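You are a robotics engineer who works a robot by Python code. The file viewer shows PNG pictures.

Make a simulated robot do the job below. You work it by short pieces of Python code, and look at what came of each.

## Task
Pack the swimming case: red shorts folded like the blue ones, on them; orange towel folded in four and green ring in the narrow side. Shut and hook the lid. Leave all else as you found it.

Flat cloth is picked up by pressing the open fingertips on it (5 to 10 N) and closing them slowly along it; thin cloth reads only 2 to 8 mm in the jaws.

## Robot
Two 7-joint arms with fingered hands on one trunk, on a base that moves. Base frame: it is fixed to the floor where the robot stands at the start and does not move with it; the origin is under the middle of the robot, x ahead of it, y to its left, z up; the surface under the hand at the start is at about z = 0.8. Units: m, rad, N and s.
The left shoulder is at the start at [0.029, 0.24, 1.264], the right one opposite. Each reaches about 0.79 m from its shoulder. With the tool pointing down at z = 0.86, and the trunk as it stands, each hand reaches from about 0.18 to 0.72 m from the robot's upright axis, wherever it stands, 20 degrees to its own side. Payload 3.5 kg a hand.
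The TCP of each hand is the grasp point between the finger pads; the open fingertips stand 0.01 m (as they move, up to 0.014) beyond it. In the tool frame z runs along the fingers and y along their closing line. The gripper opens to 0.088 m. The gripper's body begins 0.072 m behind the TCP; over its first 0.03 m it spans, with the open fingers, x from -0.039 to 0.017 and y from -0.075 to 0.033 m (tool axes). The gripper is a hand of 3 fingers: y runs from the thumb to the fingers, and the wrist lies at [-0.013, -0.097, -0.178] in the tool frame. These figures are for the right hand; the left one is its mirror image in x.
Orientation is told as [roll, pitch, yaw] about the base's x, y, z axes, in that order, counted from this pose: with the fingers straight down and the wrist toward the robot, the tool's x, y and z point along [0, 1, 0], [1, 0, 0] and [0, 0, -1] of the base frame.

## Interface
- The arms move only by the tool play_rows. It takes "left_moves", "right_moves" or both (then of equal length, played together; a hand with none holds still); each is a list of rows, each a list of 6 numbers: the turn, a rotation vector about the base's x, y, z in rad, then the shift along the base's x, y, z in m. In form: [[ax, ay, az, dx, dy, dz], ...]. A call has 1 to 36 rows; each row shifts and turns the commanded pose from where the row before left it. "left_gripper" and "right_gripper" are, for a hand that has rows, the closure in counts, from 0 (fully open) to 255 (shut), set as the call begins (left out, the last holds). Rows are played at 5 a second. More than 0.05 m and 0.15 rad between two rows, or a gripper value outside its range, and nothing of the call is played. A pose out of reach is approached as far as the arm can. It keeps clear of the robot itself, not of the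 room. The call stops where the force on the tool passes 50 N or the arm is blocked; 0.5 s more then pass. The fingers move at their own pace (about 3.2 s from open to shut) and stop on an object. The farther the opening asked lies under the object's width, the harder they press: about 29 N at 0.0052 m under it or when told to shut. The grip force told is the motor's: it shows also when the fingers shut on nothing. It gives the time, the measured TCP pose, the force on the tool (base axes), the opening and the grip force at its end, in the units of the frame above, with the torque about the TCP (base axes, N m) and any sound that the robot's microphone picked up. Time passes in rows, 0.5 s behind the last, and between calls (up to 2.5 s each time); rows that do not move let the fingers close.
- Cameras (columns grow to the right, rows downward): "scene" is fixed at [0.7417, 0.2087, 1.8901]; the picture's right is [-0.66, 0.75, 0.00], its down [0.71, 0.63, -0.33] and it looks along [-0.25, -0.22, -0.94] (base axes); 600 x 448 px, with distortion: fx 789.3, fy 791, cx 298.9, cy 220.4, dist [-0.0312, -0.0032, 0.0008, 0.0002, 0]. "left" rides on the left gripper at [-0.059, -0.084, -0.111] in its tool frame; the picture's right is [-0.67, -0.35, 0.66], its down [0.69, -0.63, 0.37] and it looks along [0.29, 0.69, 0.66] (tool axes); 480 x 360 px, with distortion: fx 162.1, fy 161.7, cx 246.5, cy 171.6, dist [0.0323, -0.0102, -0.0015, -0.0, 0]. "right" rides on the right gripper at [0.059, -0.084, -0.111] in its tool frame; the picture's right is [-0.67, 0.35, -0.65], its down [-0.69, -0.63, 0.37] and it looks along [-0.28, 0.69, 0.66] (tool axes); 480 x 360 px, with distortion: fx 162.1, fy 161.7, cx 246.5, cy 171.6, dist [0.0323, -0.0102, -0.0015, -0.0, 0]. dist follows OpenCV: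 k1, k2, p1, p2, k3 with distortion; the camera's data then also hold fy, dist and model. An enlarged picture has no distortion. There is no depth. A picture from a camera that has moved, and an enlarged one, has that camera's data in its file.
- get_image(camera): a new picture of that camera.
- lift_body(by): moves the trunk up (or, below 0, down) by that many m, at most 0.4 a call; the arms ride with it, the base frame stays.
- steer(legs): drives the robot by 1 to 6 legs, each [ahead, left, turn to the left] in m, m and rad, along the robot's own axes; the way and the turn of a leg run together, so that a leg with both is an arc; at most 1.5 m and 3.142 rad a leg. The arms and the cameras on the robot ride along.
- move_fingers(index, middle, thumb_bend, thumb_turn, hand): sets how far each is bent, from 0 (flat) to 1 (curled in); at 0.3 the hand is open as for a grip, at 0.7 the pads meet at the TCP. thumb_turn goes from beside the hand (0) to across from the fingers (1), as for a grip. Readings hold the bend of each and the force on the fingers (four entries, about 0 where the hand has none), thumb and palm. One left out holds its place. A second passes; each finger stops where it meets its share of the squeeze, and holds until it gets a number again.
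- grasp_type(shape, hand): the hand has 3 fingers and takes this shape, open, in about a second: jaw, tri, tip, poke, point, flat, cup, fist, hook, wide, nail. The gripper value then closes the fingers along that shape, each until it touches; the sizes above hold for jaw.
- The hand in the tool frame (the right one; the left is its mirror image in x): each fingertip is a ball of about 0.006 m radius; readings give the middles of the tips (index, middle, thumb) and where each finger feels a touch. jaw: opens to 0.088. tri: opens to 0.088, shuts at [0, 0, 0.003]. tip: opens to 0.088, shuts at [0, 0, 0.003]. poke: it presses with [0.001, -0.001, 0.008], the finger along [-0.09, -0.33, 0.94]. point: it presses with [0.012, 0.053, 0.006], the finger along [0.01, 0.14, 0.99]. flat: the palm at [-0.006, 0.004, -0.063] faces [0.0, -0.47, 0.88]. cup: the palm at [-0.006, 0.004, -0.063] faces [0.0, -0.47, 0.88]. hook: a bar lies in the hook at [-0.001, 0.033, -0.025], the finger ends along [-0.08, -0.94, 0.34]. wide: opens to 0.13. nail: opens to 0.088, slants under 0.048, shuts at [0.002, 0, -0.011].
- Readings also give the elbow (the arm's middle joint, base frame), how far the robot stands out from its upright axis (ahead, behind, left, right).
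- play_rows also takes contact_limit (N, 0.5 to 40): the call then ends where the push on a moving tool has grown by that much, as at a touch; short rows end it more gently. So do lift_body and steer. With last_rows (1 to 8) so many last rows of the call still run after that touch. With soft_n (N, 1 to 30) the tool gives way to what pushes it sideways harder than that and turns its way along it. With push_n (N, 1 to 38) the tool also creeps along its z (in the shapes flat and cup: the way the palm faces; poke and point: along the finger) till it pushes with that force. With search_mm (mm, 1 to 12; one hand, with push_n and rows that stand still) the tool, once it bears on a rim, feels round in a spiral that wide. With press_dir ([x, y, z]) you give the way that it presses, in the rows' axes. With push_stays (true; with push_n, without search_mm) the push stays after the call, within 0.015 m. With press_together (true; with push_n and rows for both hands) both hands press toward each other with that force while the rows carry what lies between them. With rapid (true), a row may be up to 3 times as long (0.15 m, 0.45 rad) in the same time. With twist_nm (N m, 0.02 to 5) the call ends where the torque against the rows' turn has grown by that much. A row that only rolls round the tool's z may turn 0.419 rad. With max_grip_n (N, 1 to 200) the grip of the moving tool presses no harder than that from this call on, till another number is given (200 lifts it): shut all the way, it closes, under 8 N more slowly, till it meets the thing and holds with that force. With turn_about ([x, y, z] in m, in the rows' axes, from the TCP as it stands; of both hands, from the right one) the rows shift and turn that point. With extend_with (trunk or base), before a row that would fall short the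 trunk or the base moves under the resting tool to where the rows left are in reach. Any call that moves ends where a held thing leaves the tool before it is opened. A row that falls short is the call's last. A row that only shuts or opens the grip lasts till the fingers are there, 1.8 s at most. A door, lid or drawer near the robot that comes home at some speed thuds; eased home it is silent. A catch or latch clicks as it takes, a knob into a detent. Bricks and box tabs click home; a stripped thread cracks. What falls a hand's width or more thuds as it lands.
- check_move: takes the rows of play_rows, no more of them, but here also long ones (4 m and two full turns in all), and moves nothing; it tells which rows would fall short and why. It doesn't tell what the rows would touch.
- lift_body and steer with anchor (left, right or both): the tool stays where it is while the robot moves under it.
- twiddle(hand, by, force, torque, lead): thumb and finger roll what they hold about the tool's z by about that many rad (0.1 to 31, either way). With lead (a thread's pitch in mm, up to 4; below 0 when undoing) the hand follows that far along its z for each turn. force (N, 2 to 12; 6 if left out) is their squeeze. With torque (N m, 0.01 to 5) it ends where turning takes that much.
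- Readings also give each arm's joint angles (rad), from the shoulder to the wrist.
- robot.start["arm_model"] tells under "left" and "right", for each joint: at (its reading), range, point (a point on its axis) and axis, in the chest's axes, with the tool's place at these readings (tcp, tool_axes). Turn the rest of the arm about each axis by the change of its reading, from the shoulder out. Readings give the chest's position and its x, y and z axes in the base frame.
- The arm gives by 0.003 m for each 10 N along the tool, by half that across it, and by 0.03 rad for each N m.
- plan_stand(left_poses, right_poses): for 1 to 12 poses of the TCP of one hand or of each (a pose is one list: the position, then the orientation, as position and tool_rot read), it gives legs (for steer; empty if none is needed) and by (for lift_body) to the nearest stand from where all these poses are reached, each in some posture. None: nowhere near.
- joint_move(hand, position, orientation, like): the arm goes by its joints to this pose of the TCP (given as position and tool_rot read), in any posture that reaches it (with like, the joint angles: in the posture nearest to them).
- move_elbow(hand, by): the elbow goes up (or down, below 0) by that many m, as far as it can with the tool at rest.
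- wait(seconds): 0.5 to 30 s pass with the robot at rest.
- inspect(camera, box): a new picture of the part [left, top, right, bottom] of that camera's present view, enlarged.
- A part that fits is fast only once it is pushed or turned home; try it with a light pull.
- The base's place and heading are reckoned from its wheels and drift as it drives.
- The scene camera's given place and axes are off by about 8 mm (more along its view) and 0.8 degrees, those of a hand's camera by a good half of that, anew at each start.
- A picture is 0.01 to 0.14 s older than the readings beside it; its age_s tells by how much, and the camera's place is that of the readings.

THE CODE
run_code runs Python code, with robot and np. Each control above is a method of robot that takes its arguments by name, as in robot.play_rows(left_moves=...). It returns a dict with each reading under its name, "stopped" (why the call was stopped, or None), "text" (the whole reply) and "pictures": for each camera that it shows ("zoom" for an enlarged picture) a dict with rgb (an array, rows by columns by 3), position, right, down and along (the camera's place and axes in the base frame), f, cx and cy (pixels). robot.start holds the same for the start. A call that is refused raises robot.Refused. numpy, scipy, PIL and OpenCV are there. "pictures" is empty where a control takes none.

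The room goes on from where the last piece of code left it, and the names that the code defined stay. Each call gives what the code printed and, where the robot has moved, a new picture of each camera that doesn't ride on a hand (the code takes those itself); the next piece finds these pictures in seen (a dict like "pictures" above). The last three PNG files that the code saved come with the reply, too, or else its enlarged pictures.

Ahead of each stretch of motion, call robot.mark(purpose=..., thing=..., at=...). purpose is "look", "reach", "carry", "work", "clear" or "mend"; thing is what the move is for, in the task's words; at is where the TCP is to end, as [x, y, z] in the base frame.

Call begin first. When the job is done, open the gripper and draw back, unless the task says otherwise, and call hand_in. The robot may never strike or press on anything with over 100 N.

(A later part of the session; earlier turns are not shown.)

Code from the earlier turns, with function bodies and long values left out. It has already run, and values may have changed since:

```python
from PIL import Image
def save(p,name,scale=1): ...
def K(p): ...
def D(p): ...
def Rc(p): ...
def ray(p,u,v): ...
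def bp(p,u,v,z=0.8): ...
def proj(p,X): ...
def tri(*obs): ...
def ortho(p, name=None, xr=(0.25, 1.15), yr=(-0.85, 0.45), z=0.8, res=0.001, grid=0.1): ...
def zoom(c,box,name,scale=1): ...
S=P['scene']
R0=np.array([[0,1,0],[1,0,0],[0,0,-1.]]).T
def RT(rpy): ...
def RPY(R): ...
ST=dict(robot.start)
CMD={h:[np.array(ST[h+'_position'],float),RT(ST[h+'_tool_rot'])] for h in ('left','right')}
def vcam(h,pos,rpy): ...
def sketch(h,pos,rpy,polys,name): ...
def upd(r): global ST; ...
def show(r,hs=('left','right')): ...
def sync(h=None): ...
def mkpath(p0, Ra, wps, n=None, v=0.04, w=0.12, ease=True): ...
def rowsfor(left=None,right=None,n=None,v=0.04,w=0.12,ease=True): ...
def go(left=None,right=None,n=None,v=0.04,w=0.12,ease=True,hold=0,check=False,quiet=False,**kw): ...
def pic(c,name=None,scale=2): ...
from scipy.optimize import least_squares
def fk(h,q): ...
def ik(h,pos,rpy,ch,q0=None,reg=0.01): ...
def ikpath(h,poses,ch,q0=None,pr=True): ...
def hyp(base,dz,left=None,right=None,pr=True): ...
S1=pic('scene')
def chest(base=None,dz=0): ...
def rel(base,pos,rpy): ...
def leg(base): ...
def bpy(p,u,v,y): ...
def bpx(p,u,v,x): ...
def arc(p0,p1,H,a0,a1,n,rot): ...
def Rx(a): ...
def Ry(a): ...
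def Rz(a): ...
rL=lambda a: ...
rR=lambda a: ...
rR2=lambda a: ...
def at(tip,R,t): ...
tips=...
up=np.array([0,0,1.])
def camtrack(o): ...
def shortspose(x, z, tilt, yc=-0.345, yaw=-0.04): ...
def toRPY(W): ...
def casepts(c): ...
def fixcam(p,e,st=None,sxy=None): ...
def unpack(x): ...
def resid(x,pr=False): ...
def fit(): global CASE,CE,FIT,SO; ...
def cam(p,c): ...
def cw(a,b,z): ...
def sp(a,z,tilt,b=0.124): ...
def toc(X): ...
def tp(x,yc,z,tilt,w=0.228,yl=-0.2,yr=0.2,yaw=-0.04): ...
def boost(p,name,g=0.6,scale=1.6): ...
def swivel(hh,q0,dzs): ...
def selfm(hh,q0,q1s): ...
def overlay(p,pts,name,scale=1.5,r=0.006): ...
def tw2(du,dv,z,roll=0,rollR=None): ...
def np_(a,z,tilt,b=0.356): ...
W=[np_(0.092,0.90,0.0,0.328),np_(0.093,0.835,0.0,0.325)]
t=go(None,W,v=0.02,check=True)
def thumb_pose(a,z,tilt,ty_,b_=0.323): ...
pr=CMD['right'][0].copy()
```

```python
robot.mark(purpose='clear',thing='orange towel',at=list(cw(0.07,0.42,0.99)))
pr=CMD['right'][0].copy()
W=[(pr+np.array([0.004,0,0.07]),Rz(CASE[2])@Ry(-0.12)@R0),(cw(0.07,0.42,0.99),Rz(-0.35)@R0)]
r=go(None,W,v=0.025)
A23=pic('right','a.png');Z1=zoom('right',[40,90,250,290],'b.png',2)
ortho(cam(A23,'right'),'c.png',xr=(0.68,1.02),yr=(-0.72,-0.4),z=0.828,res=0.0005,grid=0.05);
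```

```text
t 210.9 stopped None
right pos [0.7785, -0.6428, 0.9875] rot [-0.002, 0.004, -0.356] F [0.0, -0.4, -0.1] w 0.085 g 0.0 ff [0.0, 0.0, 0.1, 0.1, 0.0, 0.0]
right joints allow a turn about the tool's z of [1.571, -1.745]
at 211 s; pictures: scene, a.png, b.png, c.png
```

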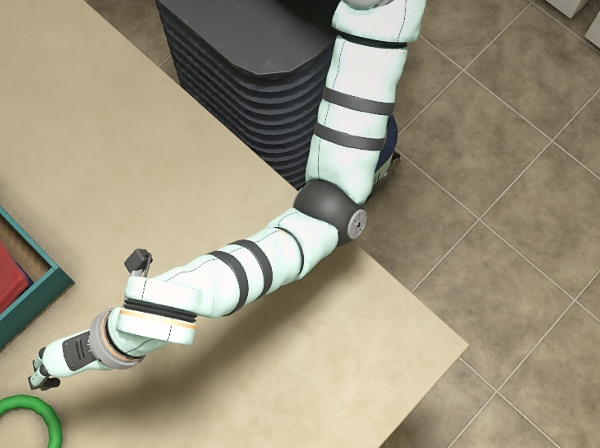

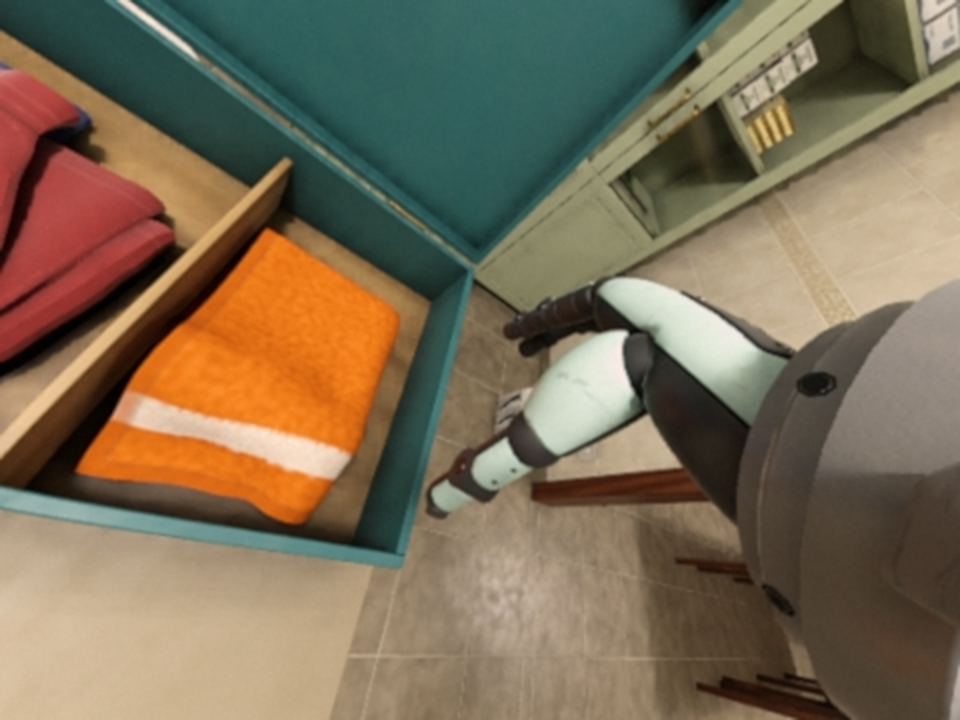

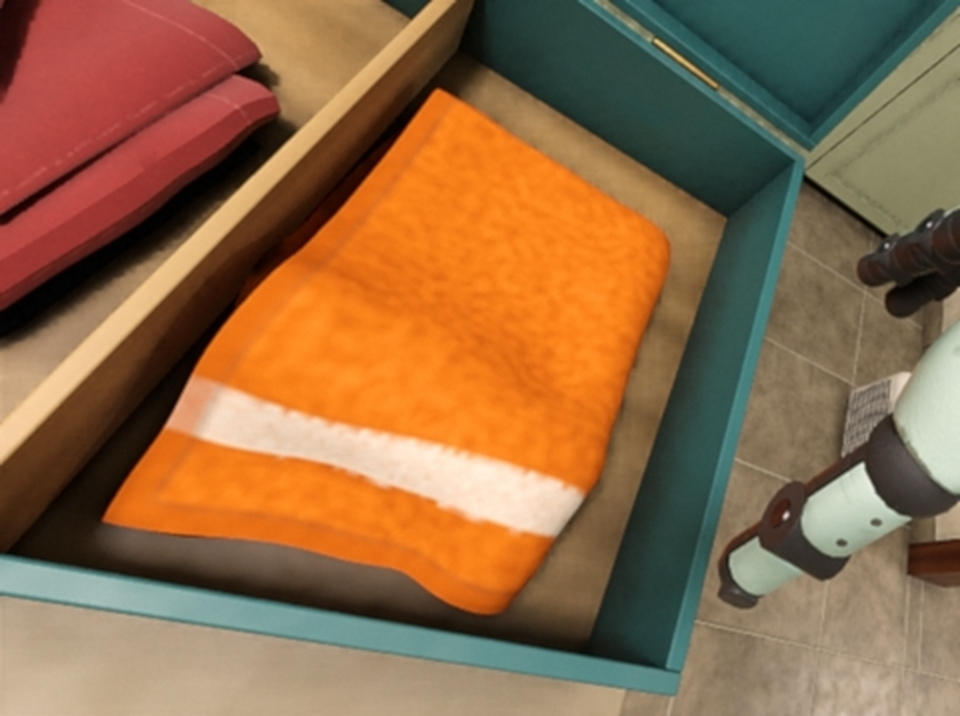

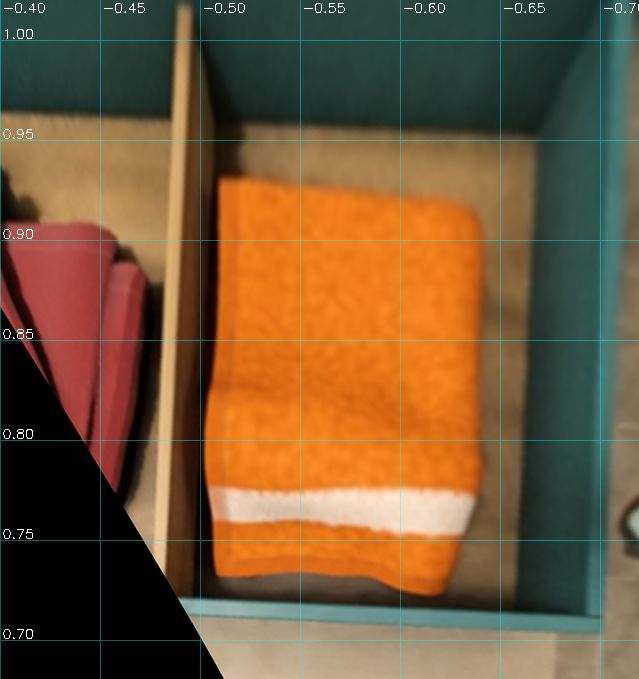

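```python
cb=cam(A23,'right')
print([toc(bp(cb,u/2,v/2,0.83)) for u,v in [(268,228),(330,265),(398,312),(77,470),(300,524)]])
def fp(a,z,tilt,b_=0.348): return (cw(a,b_,z),Rz(CASE[2])@Ry(-tilt)@R0)
W=[fp(0.19,0.92,0.0),fp(0.198,0.818,-0.1),fp(0.15,0.95,0.1),fp(0.0,1.09,0.2),fp(-0.04,1.06,0.1),fp(0.06,0.96,0.1),fp(0.12,0.89,0.1),fp(0.215,0.845,0.1)]
for dz in (0,-0.06,-0.1,-0.14):
    hyp(ST['robot x, y, heading'],dz,None,toRPY(W))
print(robot.plan_stand(right_poses=[list(p)+list(RPY(R)) for p,R in W])['text'])
```

```text
[array([0.214, 0.281, 0.83 ]), array([0.214, 0.333, 0.83 ]), array([0.206, 0.406, 0.83 ]), array([0.018, 0.287, 0.83 ]), array([0.013, 0.399, 0.83 ])]
[0.1576, -0.3239, -0.041] 0 right hand would fall short: row 2, 3, 8 (row 2: the arm is stretched; short by 0.09 m and 0.087 rad; the last pose is in reach with the trunk moved by -0.15 m; with extend_with the robot looks for a place from which the rows are in reach)
right fingertips at the last pose, as now bent (base frame): [[0.976, -0.575, 0.845], [0.975, -0.589, 0.844], [0.877, -0.575, 0.837]]
[0.1576, -0.3239, -0.041] -0.06 right hand would fall short: row 2 (row 2: the arm is stretched; short by 0.027 m and 0.035 rad; another posture of the arm reaches the last pose; with extend_with the robot looks for a place from which the rows are in reach)
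right fingertips at the last pose, as now bent (base frame): [[0.971, -0.575, 0.949], [0.971, -0.589, 0.948], [0.873, -0.575, 0.935]]
[0.1576, -0.3239, -0.041] -0.1 every row is in reach
right fingertips at the last pose, as now bent (base frame): [[0.964, -0.575, 1.017], [0.963, -0.589, 1.016], [0.866, -0.575, 0.999]]
[0.1576, -0.3239, -0.041] -0.14 every row is in reach
right fingertips at the last pose, as now bent (base frame): [[0.952, -0.574, 1.084], [0.952, -0.588, 1.083], [0.855, -0.574, 1.063]]
legs: [[0.15, 0.0, 0.0]]
by: -0.1
at 211 s; pictures: scene
```

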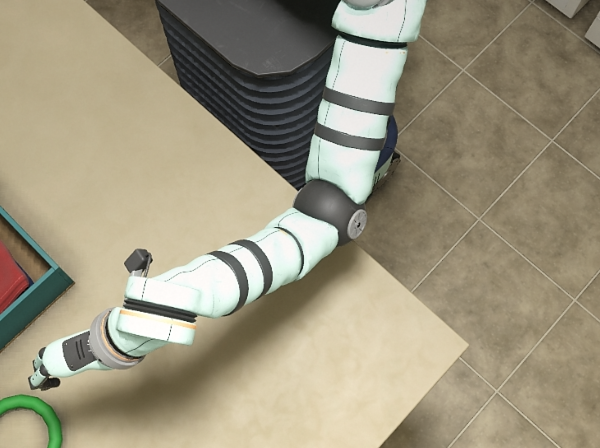

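```python
S7=cam(pic('scene'),'scene')
i1=ortho(S7,None,xr=(0.25,0.5),yr=(-0.55,-0.1),z=0.8,res=0.0005,grid=0.02)
i2=ortho(S7,None,xr=(0.25,0.5),yr=(-0.55,-0.1),z=0.895,res=0.0005,grid=0.02)
Image.fromarray(np.vstack([i1,i2])).save('a.png')
# plate's front-left corner from two stands (same trunk height)
cS1=cam(S1,'scene')
b1=np.array([0.0006,0.0014,0.002]);b2=np.array(ST['robot x, y, heading'])
def inbase(p,bs):
    q=dict(p);Rr=Rz(-bs[2]);q['position']=Rr@(np.array(p['position'])-np.array([bs[0],bs[1],0]))
    for k in('right','down','along'):q[k]=Rr@np.array(p[k])
    return q
za=cam(zoom('scene',[140,0,340,150],'b.png',1.5),'scene')
save({'rgb':S1['rgb'][0:160,360:600]},'c.png',4)
```

```text
at 211 s; pictures: a.png, b.png, c.png
```

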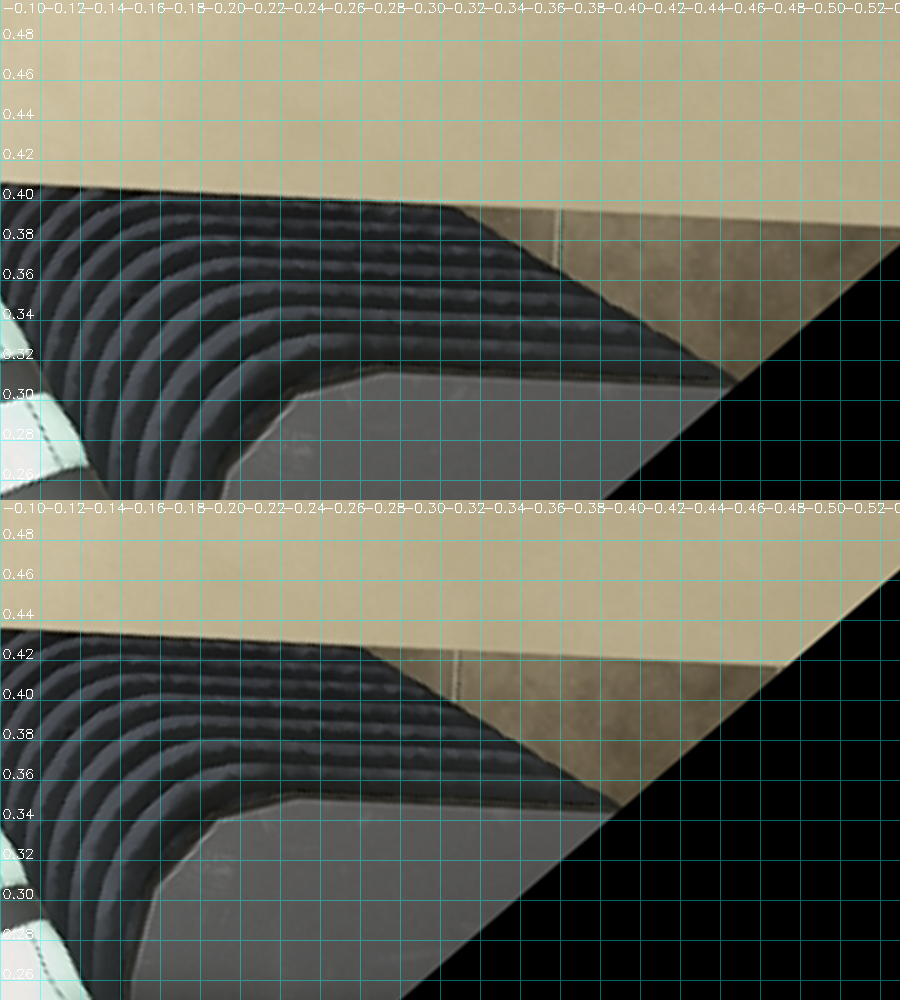

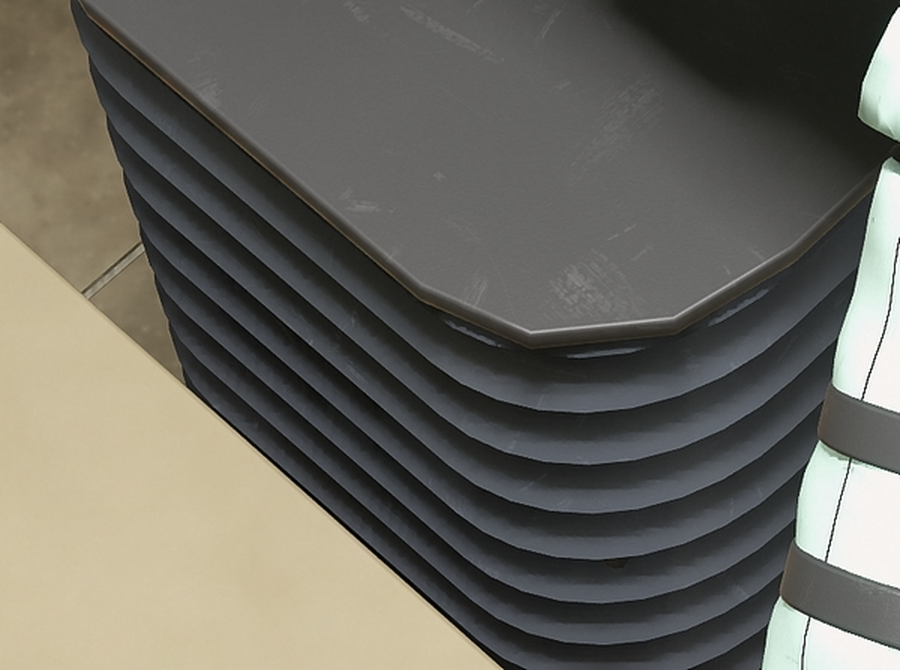

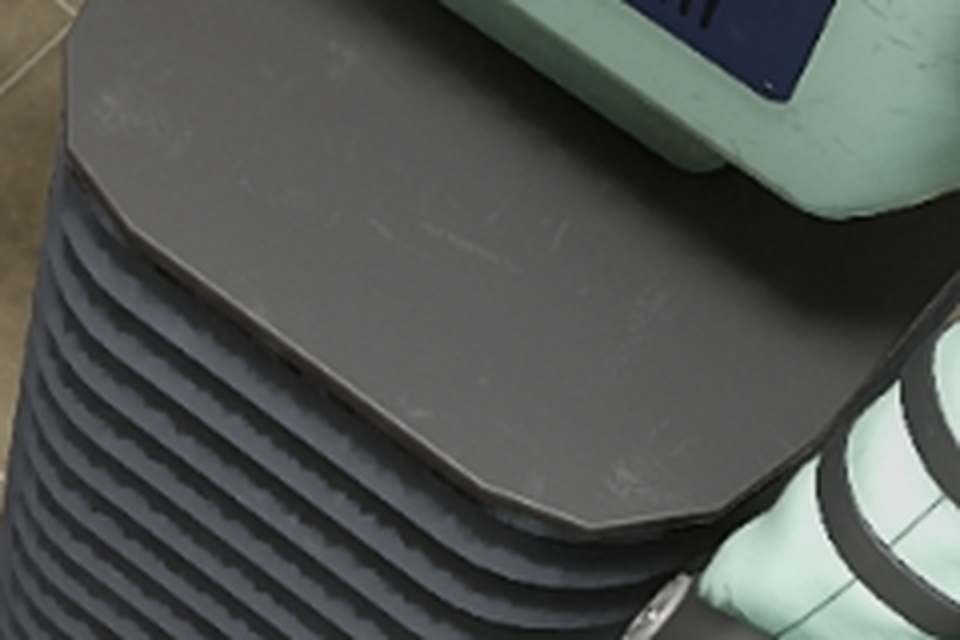

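```python
qa=inbase(za,b2);qb=inbase(cS1,b1)
for u,v in [((420,290),(487,490)),((528,332),(592,524)),((678,318),(715,513))]:
    print(tri((qa,u[0]/1.5,u[1]/1.5),(qb,360+v[0]/4-0.4,v[1]/4-0.4)))
cS0=cam(S,'scene')
for z in (0.96,0.98,1.0,1.02): print(z,bp(cS0,1080/2,165/2,z),bp(cS0,1020/2,142/2,z))
```

```text
(array([0.1848, 0.0789, 0.8841]), [0.0019, 0.0019])
(array([0.1712, 0.1154, 0.8838]), [0.0022, 0.0022])
(array([0.1313, 0.145 , 0.8746]), [0.0005, 0.0005])
0.96 [0.1244 0.1144 0.96  ] [0.1368 0.0733 0.96  ]
0.98 [0.1375 0.1164 0.98  ] [0.1497 0.0762 0.98  ]
1.0 [0.1506 0.1184 1.    ] [0.1625 0.0791 1.    ]
1.02 [0.1637 0.1204 1.02  ] [0.1754 0.0819 1.02  ]
at 211 s; pictures: none, as the robot has not moved
```

```python
for hd,dz in [(0.15,0),(0.22,0),(0.3,0),(0.15,-0.04)]:
    t=hyp((0.1576,-0.3239,hd),dz,None,toRPY(W),pr=False);print(hd,dz,t.split('\n')[0])
    pts=np.array([[0.19,-0.079],[0.176,-0.115],[0.136,-0.145]])+[-dz*0.27,0];a_=hd+0.046
    print('  gap',0.397-0.1576-max(pts[:,0]*np.cos(a_)-pts[:,1]*np.sin(a_)))
```

```text
0.15 0 every row is in reach
  gap 0.03765280025937698
0.22 0 every row is in reach
  gap 0.03531521513572208
0.3 0 every row is in reach
  gap 0.03386814167271765
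0.15 -0.04 every row is in reach
  gap 0.02705958340412734
at 211 s; pictures: scene
```

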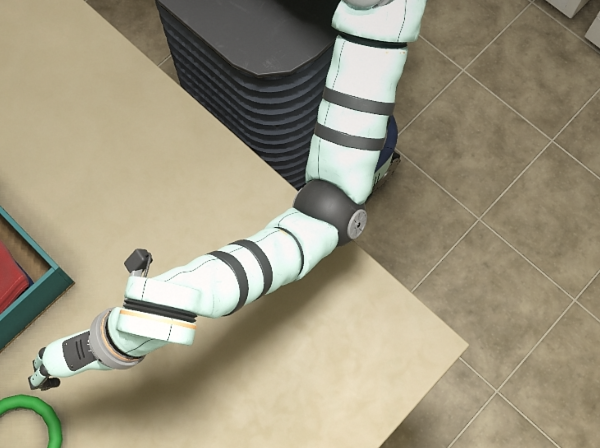

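```python
def ringfit(p,zc=0.808):
    im=np.asarray(p['rgb']).astype(float);m=(im[...,1]>im[...,0]*1.35)&(im[...,1]>im[...,2]*1.35)&(im[...,1]>50)
    vv,uu=np.nonzero(m);X=np.array([bp(p,u,v,zc) for u,v in zip(uu[::3],vv[::3])])
    X=X[(np.linalg.norm(X[:,:2]-[0.935,-0.125],axis=1)<0.1)]
    s=least_squares(lambda c:np.linalg.norm(X[:,:2]-c[:2],axis=1)-c[2],[0.935,-0.125,0.05])
    return s.x,np.percentile(s.fun,[3,97])
Zr=cam(zoom('left',[240,155,320,235],'a.png',1.5),'left');print(ringfit(Zr))
rc=ringfit(Zr)[0]
def ringpose(ang,z,tilt):
    d=np.array([np.cos(ang),np.sin(ang),0]);return (np.array([rc[0],rc[1],z])-d*rc[2],Rz(ang)@Ry(-tilt)@R0)
for hd in (0.3,0.4,0.5):
    base=(0.1576,-0.3239,hd)
    print(hd,'towel',hyp(base,0,None,toRPY(W),pr=False).split('\n')[0])
    for tl in (0.1,0.25,0.4):
        print('   ring',tl,hyp(base,0,None,toRPY([(np.array([0.8,-0.4,1.0]),Rz(0.3)@Ry(-0.3)@R0),ringpose(0.6,0.9,tl),ringpose(0.6,0.812,tl)]),pr=False).split('\n')[0][:110])
```

```text
(array([ 0.9326, -0.119 ,  0.0526]), array([-0.0103,  0.0097]))
0.3 towel every row is in reach
   ring 0.1 right hand would fall short: row 2, 3 (row 2: the arm is stretched; short by 0.008 m and 0.017 rad; the last p
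   ring 0.25 right hand would fall short: row 3 (row 3: the arm is stretched; short by 0.032 m and 0.0 rad; the last pose i
   ring 0.4 every row is in reach
0.4 towel every row is in reach
   ring 0.1 right hand would fall short: row 3 (row 3: the arm is stretched; short by 0.009 m and 0.0 rad; the last pose i
   ring 0.25 every row is in reach
   ring 0.4 every row is in reach
0.5 towel every row is in reach
   ring 0.1 every row is in reach
   ring 0.25 every row is in reach
   ring 0.4 every row is in reach
at 211 s; pictures: scene, a.png
```

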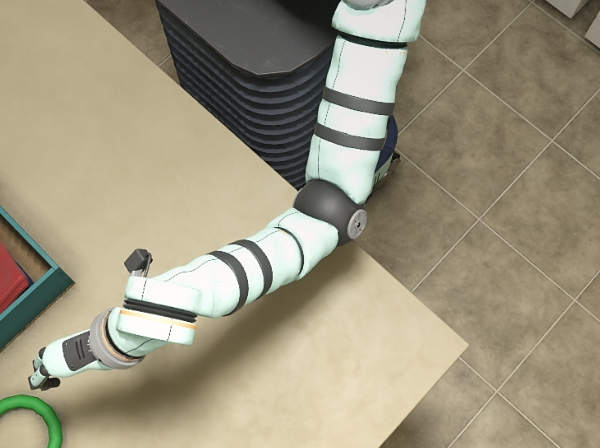

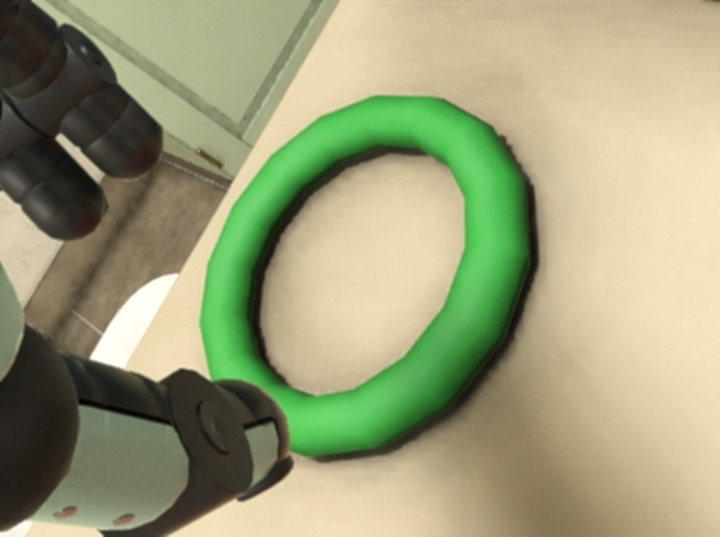

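```python
base=(0.1576,-0.3239,0.47)
for ang,tl in [(0.2,0.25),(0.2,0.35),(0.35,0.25)]:
    print('   ring',ang,tl,hyp(base,0,None,toRPY([(np.array([0.8,-0.4,1.0]),Rz(0.3)@Ry(-0.3)@R0),ringpose(ang,0.9,tl),ringpose(ang,0.812,tl)]),pr=False).split('\n')[0][:110])
robot.mark(purpose='mend',thing='orange towel',at=list(fp(0.198,0.82,0)[0]))
r=upd(robot.steer(legs=[[0,0,0.51]],anchor='right')); sync(); show(r); print(r['robot x, y, heading'],r['left_elbow'],r['right_elbow'],r['right_joint angles'])
Wq=[fp(0.195,0.915,-0.08)]
t=go(None,Wq,v=0.03,check=True)
if 'every row' in t and not r['stopped']:
    r=go(None,Wq,v=0.03,right_gripper=70);print(r['right_elbow'],r['right_joint angles'])
    A24=pic('right','a.png')
    ortho(cam(A24,'right'),'c.png',xr=(0.68,1.02),yr=(-0.72,-0.4),z=0.828,res=0.0005,grid=0.05)
```

```text
ring 0.2 0.25 every row is in reach
   ring 0.2 0.35 every row is in reach
   ring 0.35 0.25 every row is in reach
t 215.7 stopped None
left pos [0.6053, 0.1977, 0.9676] rot [0.002, -0.199, 0.002] F [0.0, 0.9, 2.5] w 0.037 g 0.2 ff [0.1, 0.1, 0.0, 0.0, 0.0, 0.0]
right pos [0.7763, -0.6478, 0.9871] rot [0.002, 0.003, -0.365] F [0.5, 1.0, 0.8] w 0.085 g 0.1 ff [0.1, 0.1, 0.1, 0.0, 0.0, 0.0]
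[0.1582, -0.3212, 0.454] [0.249, 0.118, 0.968] [0.444, -0.759, 1.267] [1.058, 2.059, -1.237, 1.965, 1.477, -1.068, 1.625]
every row is in reach
right fingertips at the last pose, as now bent (base frame): [[0.956, -0.574, 0.91], [0.955, -0.588, 0.909], [0.857, -0.575, 0.918]]
t 218.3 stopped None
right pos [0.9068, -0.5768, 0.9157] rot [0.002, 0.075, -0.045] F [-0.8, 0.1, 1.0] w 0.0619 g 0.0 ff [0.1, 0.0, 0.0, 0.0, 0.0, 0.1]
right joints allow a turn about the tool's z of [1.571, -1.047]
[0.561, -0.694, 1.169] [1.093, 1.499, -1.171, 1.292, 1.607, -0.998, 0.99]
at 218 s; pictures: scene, a.png, c.png
```

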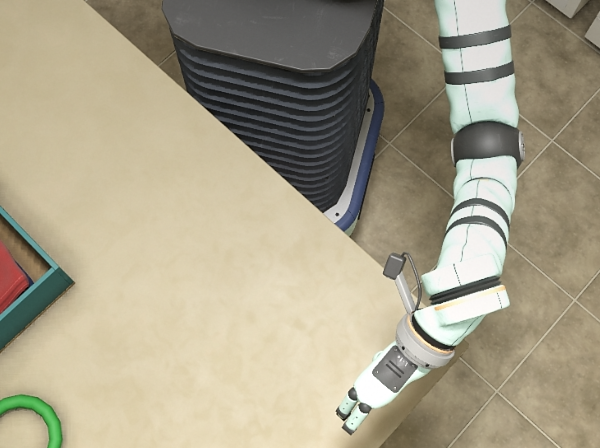

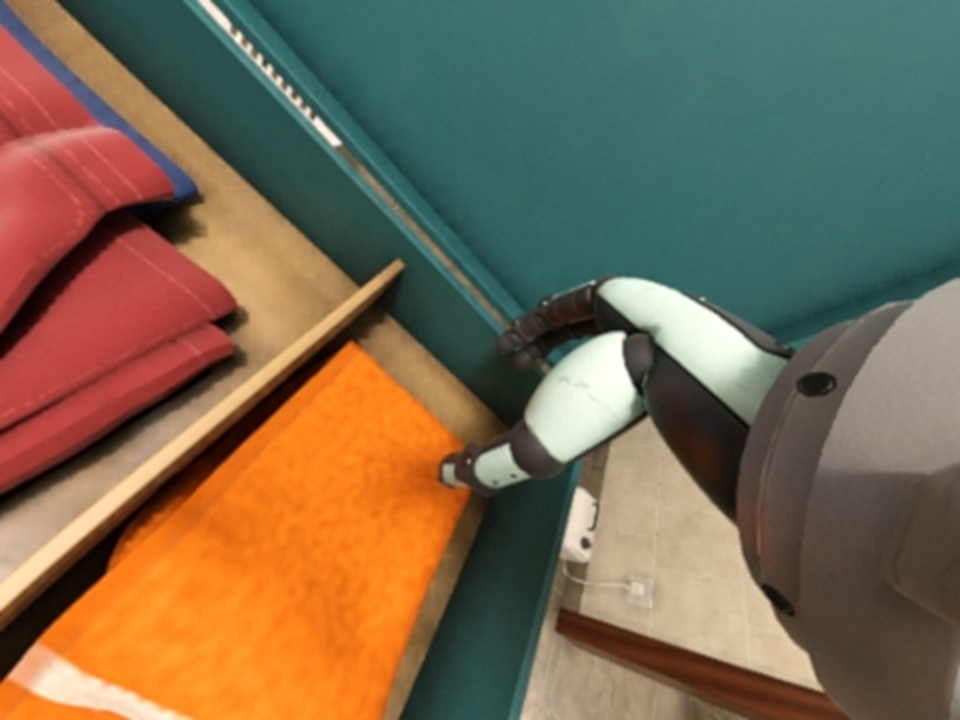

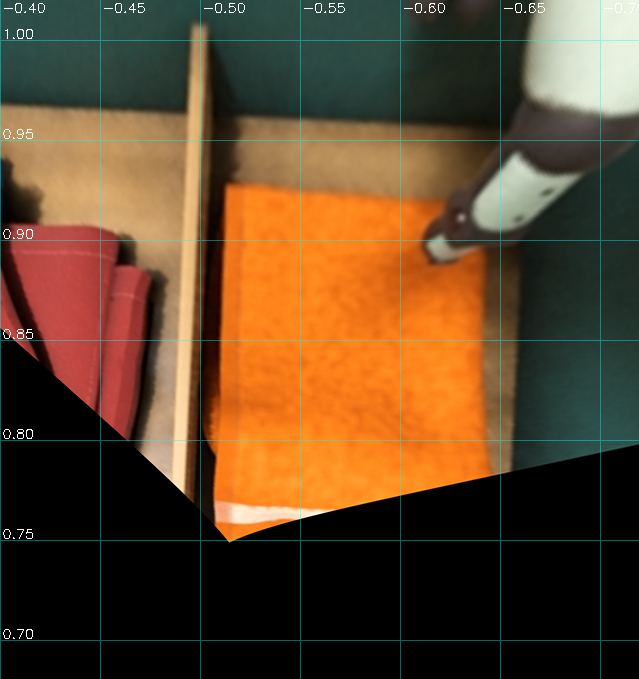

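```python
Rg=Rz(-0.06)@Ry(0.2)@R0
gp=np.array([0.902,-0.577,0.83])
t=go(None,[(gp+np.array([0,0,0.03]),Rg),(gp,Rg),(gp-up*0.01,Rg)],v=0.02,check=True)
if 'every row' in t:
    r=go(None,[(gp+np.array([0,0,0.03]),Rg),(gp,Rg)],v=0.02,right_gripper=70);print(tips('right'))
    r=go(None,[(gp-up*0.005,None)],n=2,hold=5,push_n=7,press_dir=[0,0,-1],right_gripper=70);print(tips('right'))
    zoom('right',[150,110,330,300],'b.png',2)
```

```text
every row is in reach
right fingertips at the last pose, as now bent (base frame): [[0.939, -0.573, 0.81], [0.938, -0.587, 0.81], [0.864, -0.574, 0.826]]
t 219.7 stopped None
right pos [0.902, -0.5766, 0.8305] rot [-0.002, 0.197, -0.059] F [-0.8, 0.7, 1.6] w 0.0619 g 0.1 ff [0.1, 0.0, 0.0, 0.1, 0.1, 0.0]
right joints allow a turn about the tool's z of [1.222, -0.698]
[[ 0.9391 -0.5738  0.8205]
 [ 0.938  -0.588   0.8193]
 [ 0.864  -0.5743  0.8358]]
t 221.3 stopped None
right pos [0.9017, -0.5766, 0.8234] rot [-0.002, 0.194, -0.059] F [-0.2, -0.1, 6.6] w 0.0622 g 0.1 ff [0.8, 3.5, 0.1, 0.1, 0.1, 0.0]
left_mean force [-0.24, 0.45, 1.88]
right_mean force [-0.36, 0.03, 3.64]
right_touch [[0.009, 0.0415, 0.0095], [-0.0067, 0.0379, 0.0099], None]
right joints allow a turn about the tool's z of [1.047, -0.698]
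[[ 0.9388 -0.5738  0.8135]
 [ 0.936  -0.5879  0.8134]
 [ 0.8637 -0.575   0.8286]]
at 221 s; pictures: scene, b.png
```

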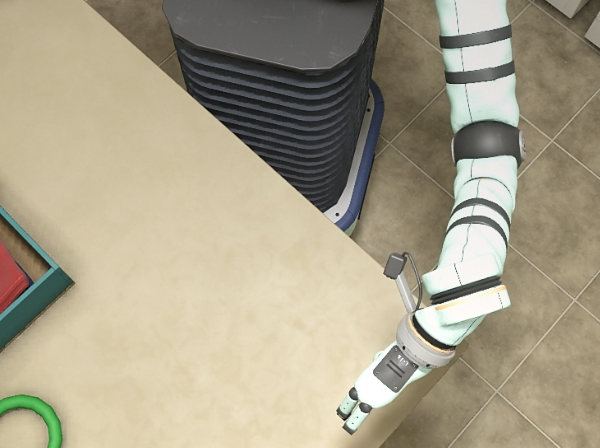

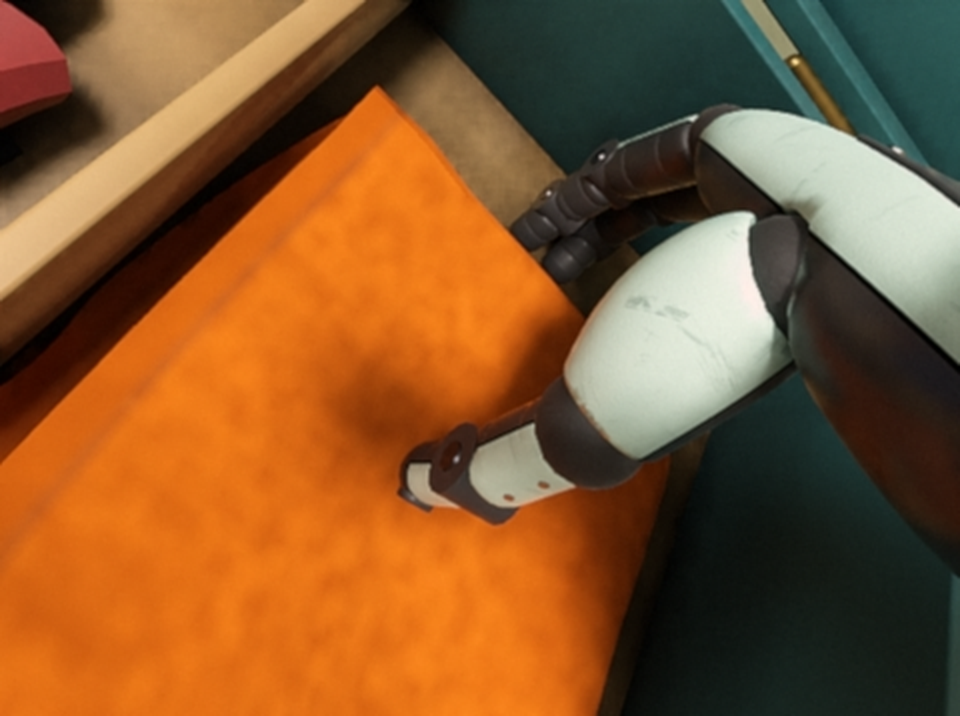

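```python
rows=[[0,0,0,0,0,-0.0015]]+[[0,0,0,0,0,-0.0006]]*6+[[0,0,0,0,0,0.0005]]*5+[[0.]*6]*2
r=upd(robot.play_rows(right_moves=rows,right_gripper=255));sync('right');show(r,['right']);print(tips('right'),r['right_fingertips'])
zoom('right',[130,90,340,310],'b.png',2);
```

```text
t 224.6 stopped None
right pos [0.9014, -0.576, 0.8205] rot [0.0, 0.201, -0.059] F [-2.5, 0.2, 5.5] w 0.0118 g 29.0 ff [0.0, 0.1, 0.0, 0.1, 0.0, 0.0]
left_mean force [-0.19, 0.46, 1.87]
right_mean force [0.53, 0.41, 4.47]
right joints allow a turn about the tool's z of [1.222, -0.698]
[[ 0.9004 -0.5703  0.8188]
 [ 0.8977 -0.5852  0.8185]
 [ 0.8727 -0.5746  0.8244]] [[0.0056, -0.001, 0.0019], [-0.0094, -0.0027, 0.0026], [-0.0003, -0.0289, 0.0019]]
at 225 s; pictures: scene, b.png
```

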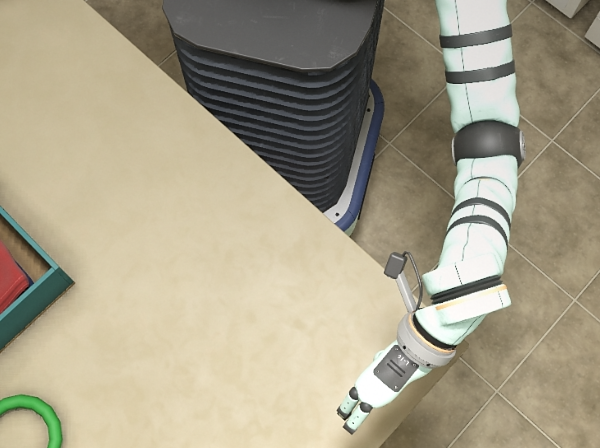

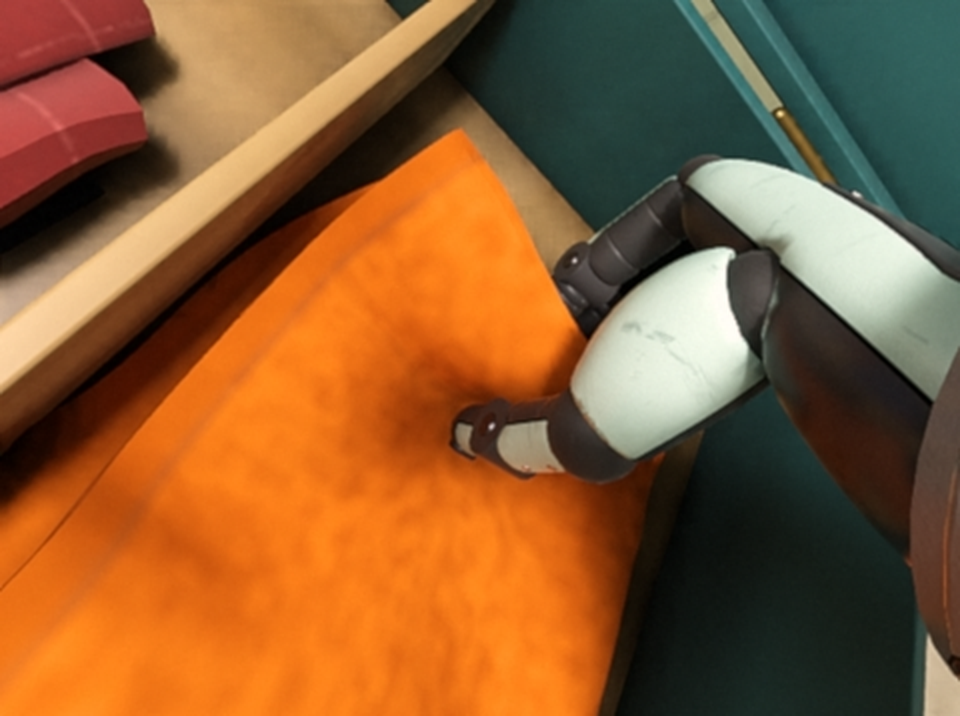

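```python
pr=CMD['right'][0].copy()
r=go(None,[(pr+np.array([-0.003,0,0.02]),None),(pr+np.array([-0.025,0,0.085]),Rz(-0.06)@Ry(0.15)@R0)],v=0.012);print(r['right_fingertips'])
pic('right','b.png');
```

```text
t 227.5 stopped None
right pos [0.8766, -0.5767, 0.9038] rot [0.002, 0.152, -0.059] F [-0.2, -0.3, -1.0] w 0.0 g 28.7 ff [0.0, 0.1, 0.1, 0.0, 0.0, 0.1]
right joints allow a turn about the tool's z of [1.571, -1.222]
[[0.0053, -0.0044, 0.0005], [-0.0094, -0.0031, 0.003], [0.0008, -0.0207, 0.0017]]
at 228 s; pictures: scene, b.png
```

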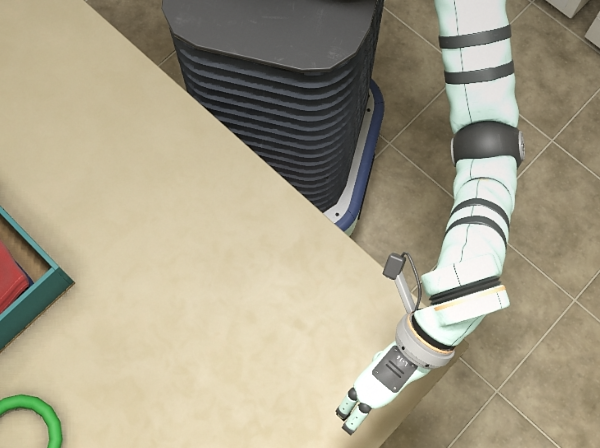

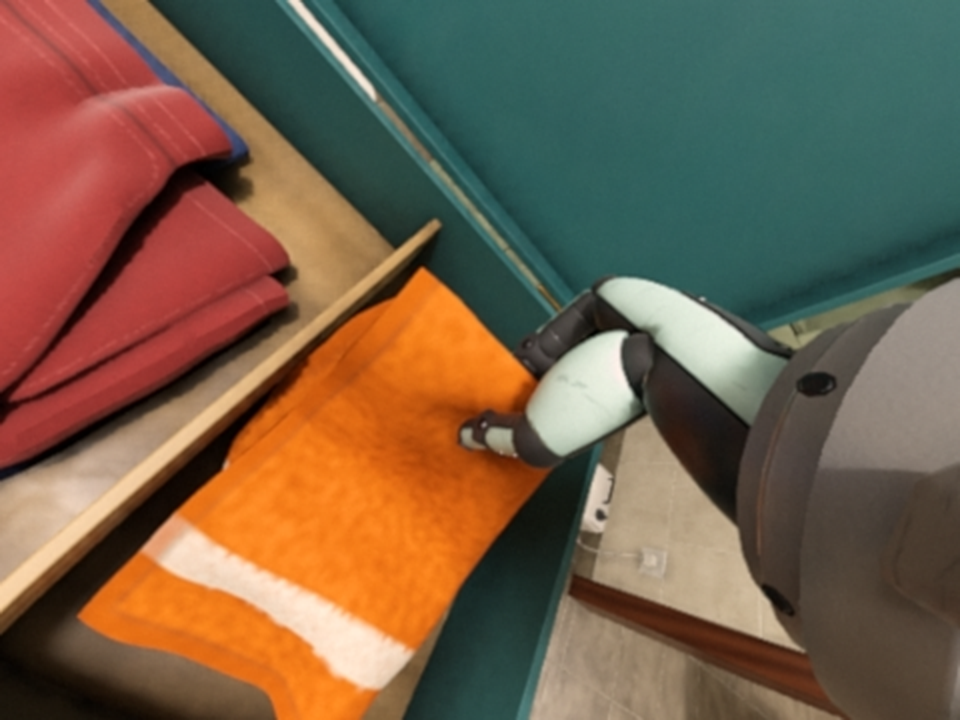

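```python
Wq=[fp(0.125,0.99,-0.1,0.355),fp(0.07,1.075,-0.1,0.355),fp(-0.03,1.09,-0.1,0.355)]
t=go(None,Wq,v=0.025,check=True)
if 'every row' in t:
    r=go(None,Wq,v=0.025);print(r['right_elbow'],r['right_joint angles'])
    b=pic('right','b.png');a=pic('left','a.png')
```

```text
every row is in reach
right fingertips at the last pose, as now bent (base frame): [[0.679, -0.57, 1.088], [0.679, -0.584, 1.086], [0.661, -0.574, 1.088]]
t 230.9 stopped None
right pos [0.6822, -0.5745, 1.0883] rot [0.0, 0.101, -0.051] F [0.2, 0.3, 0.8] w 0.0 g 29.0 ff [0.0, 0.0, 0.0, 0.0, 0.0, 0.1]
right joints allow a turn about the tool's z of [0.873, -1.396]
[0.381, -0.769, 1.291] [1.299, 2.269, -1.072, 2.236, 1.981, -1.333, 1.337]
at 231 s; pictures: scene, b.png, a.png
```

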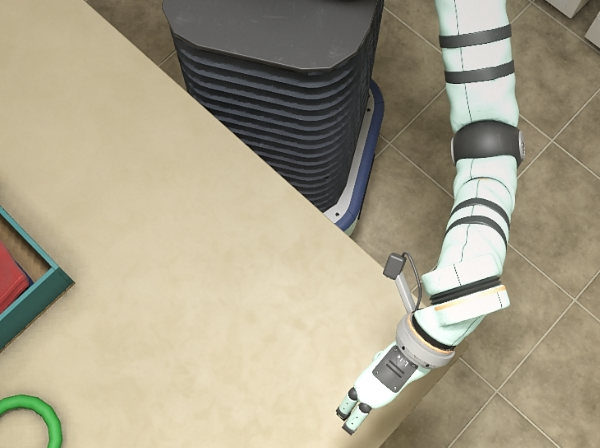

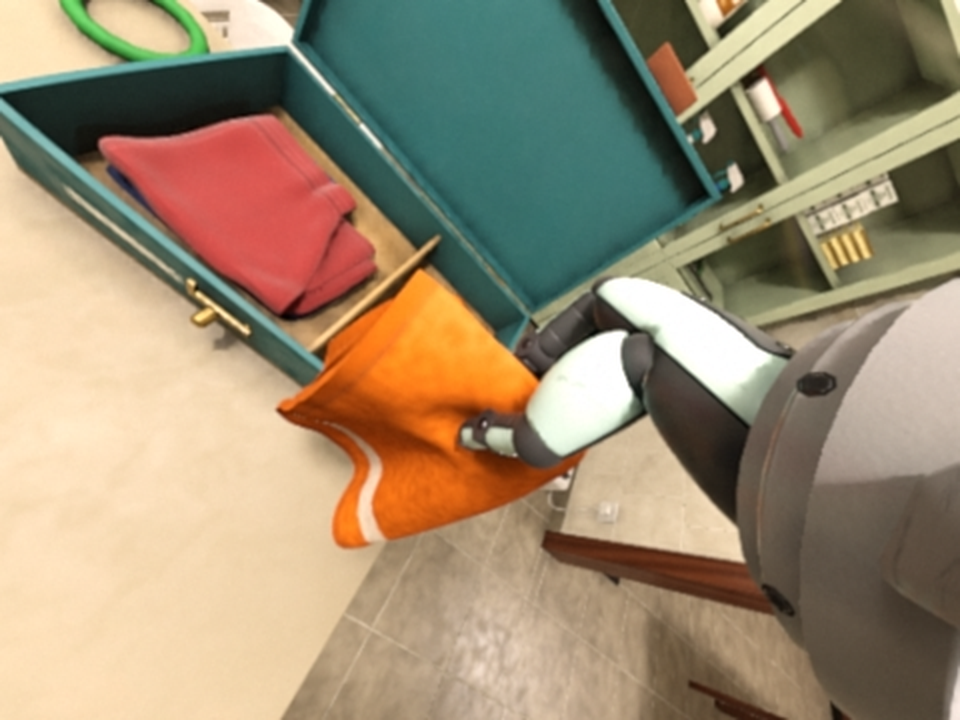

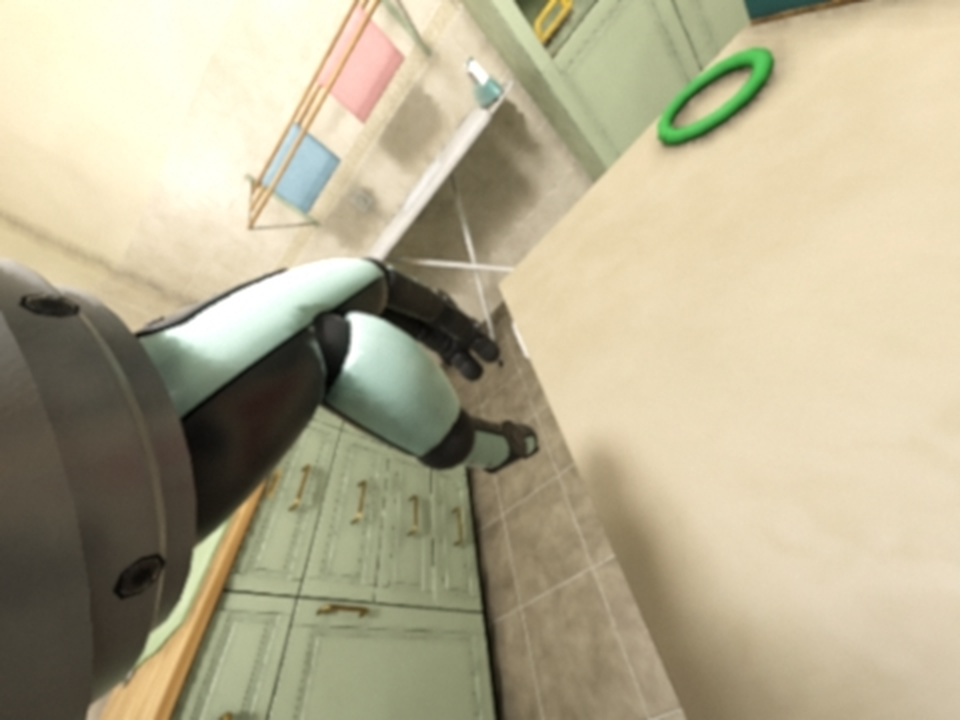

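```python
Wq=[((0.62,-0.42,1.06),Rz(-0.2)@Ry(0.05)@R0),((0.60,-0.29,1.02),Rz(-0.35)@R0)]
t=go(None,Wq,v=0.035,check=True)
if 'every row' in t:
    robot.mark(purpose='look',thing='orange towel',at=[0.60,-0.29,1.02])
    r=go(None,Wq,v=0.035);print(r['right_elbow'],r['right_joint angles'])
    b=pic('right','b.png');Z1=zoom('scene',[0,50,190,250],'a.png',1.6);boost(Z1,'a.png',0.7,2)
```

```text
every row is in reach
right fingertips at the last pose, as now bent (base frame): [[0.598, -0.285, 1.017], [0.595, -0.298, 1.015], [0.581, -0.283, 1.016]]
t 236.5 stopped None
right pos [0.6002, -0.291, 1.0182] rot [-0.003, -0.002, -0.349] F [-0.5, -0.9, 0.6] w 0.0 g 28.8 ff [0.0, 0.0, 0.0, 0.0, 0.0, 0.0]
right joints allow a turn about the tool's z of [0.698, -3.142]
[0.566, -0.502, 1.356] [2.33, 0.974, -2.014, 2.309, 2.009, -1.724, 3.014]
at 237 s; pictures: scene, b.png, a.png
```

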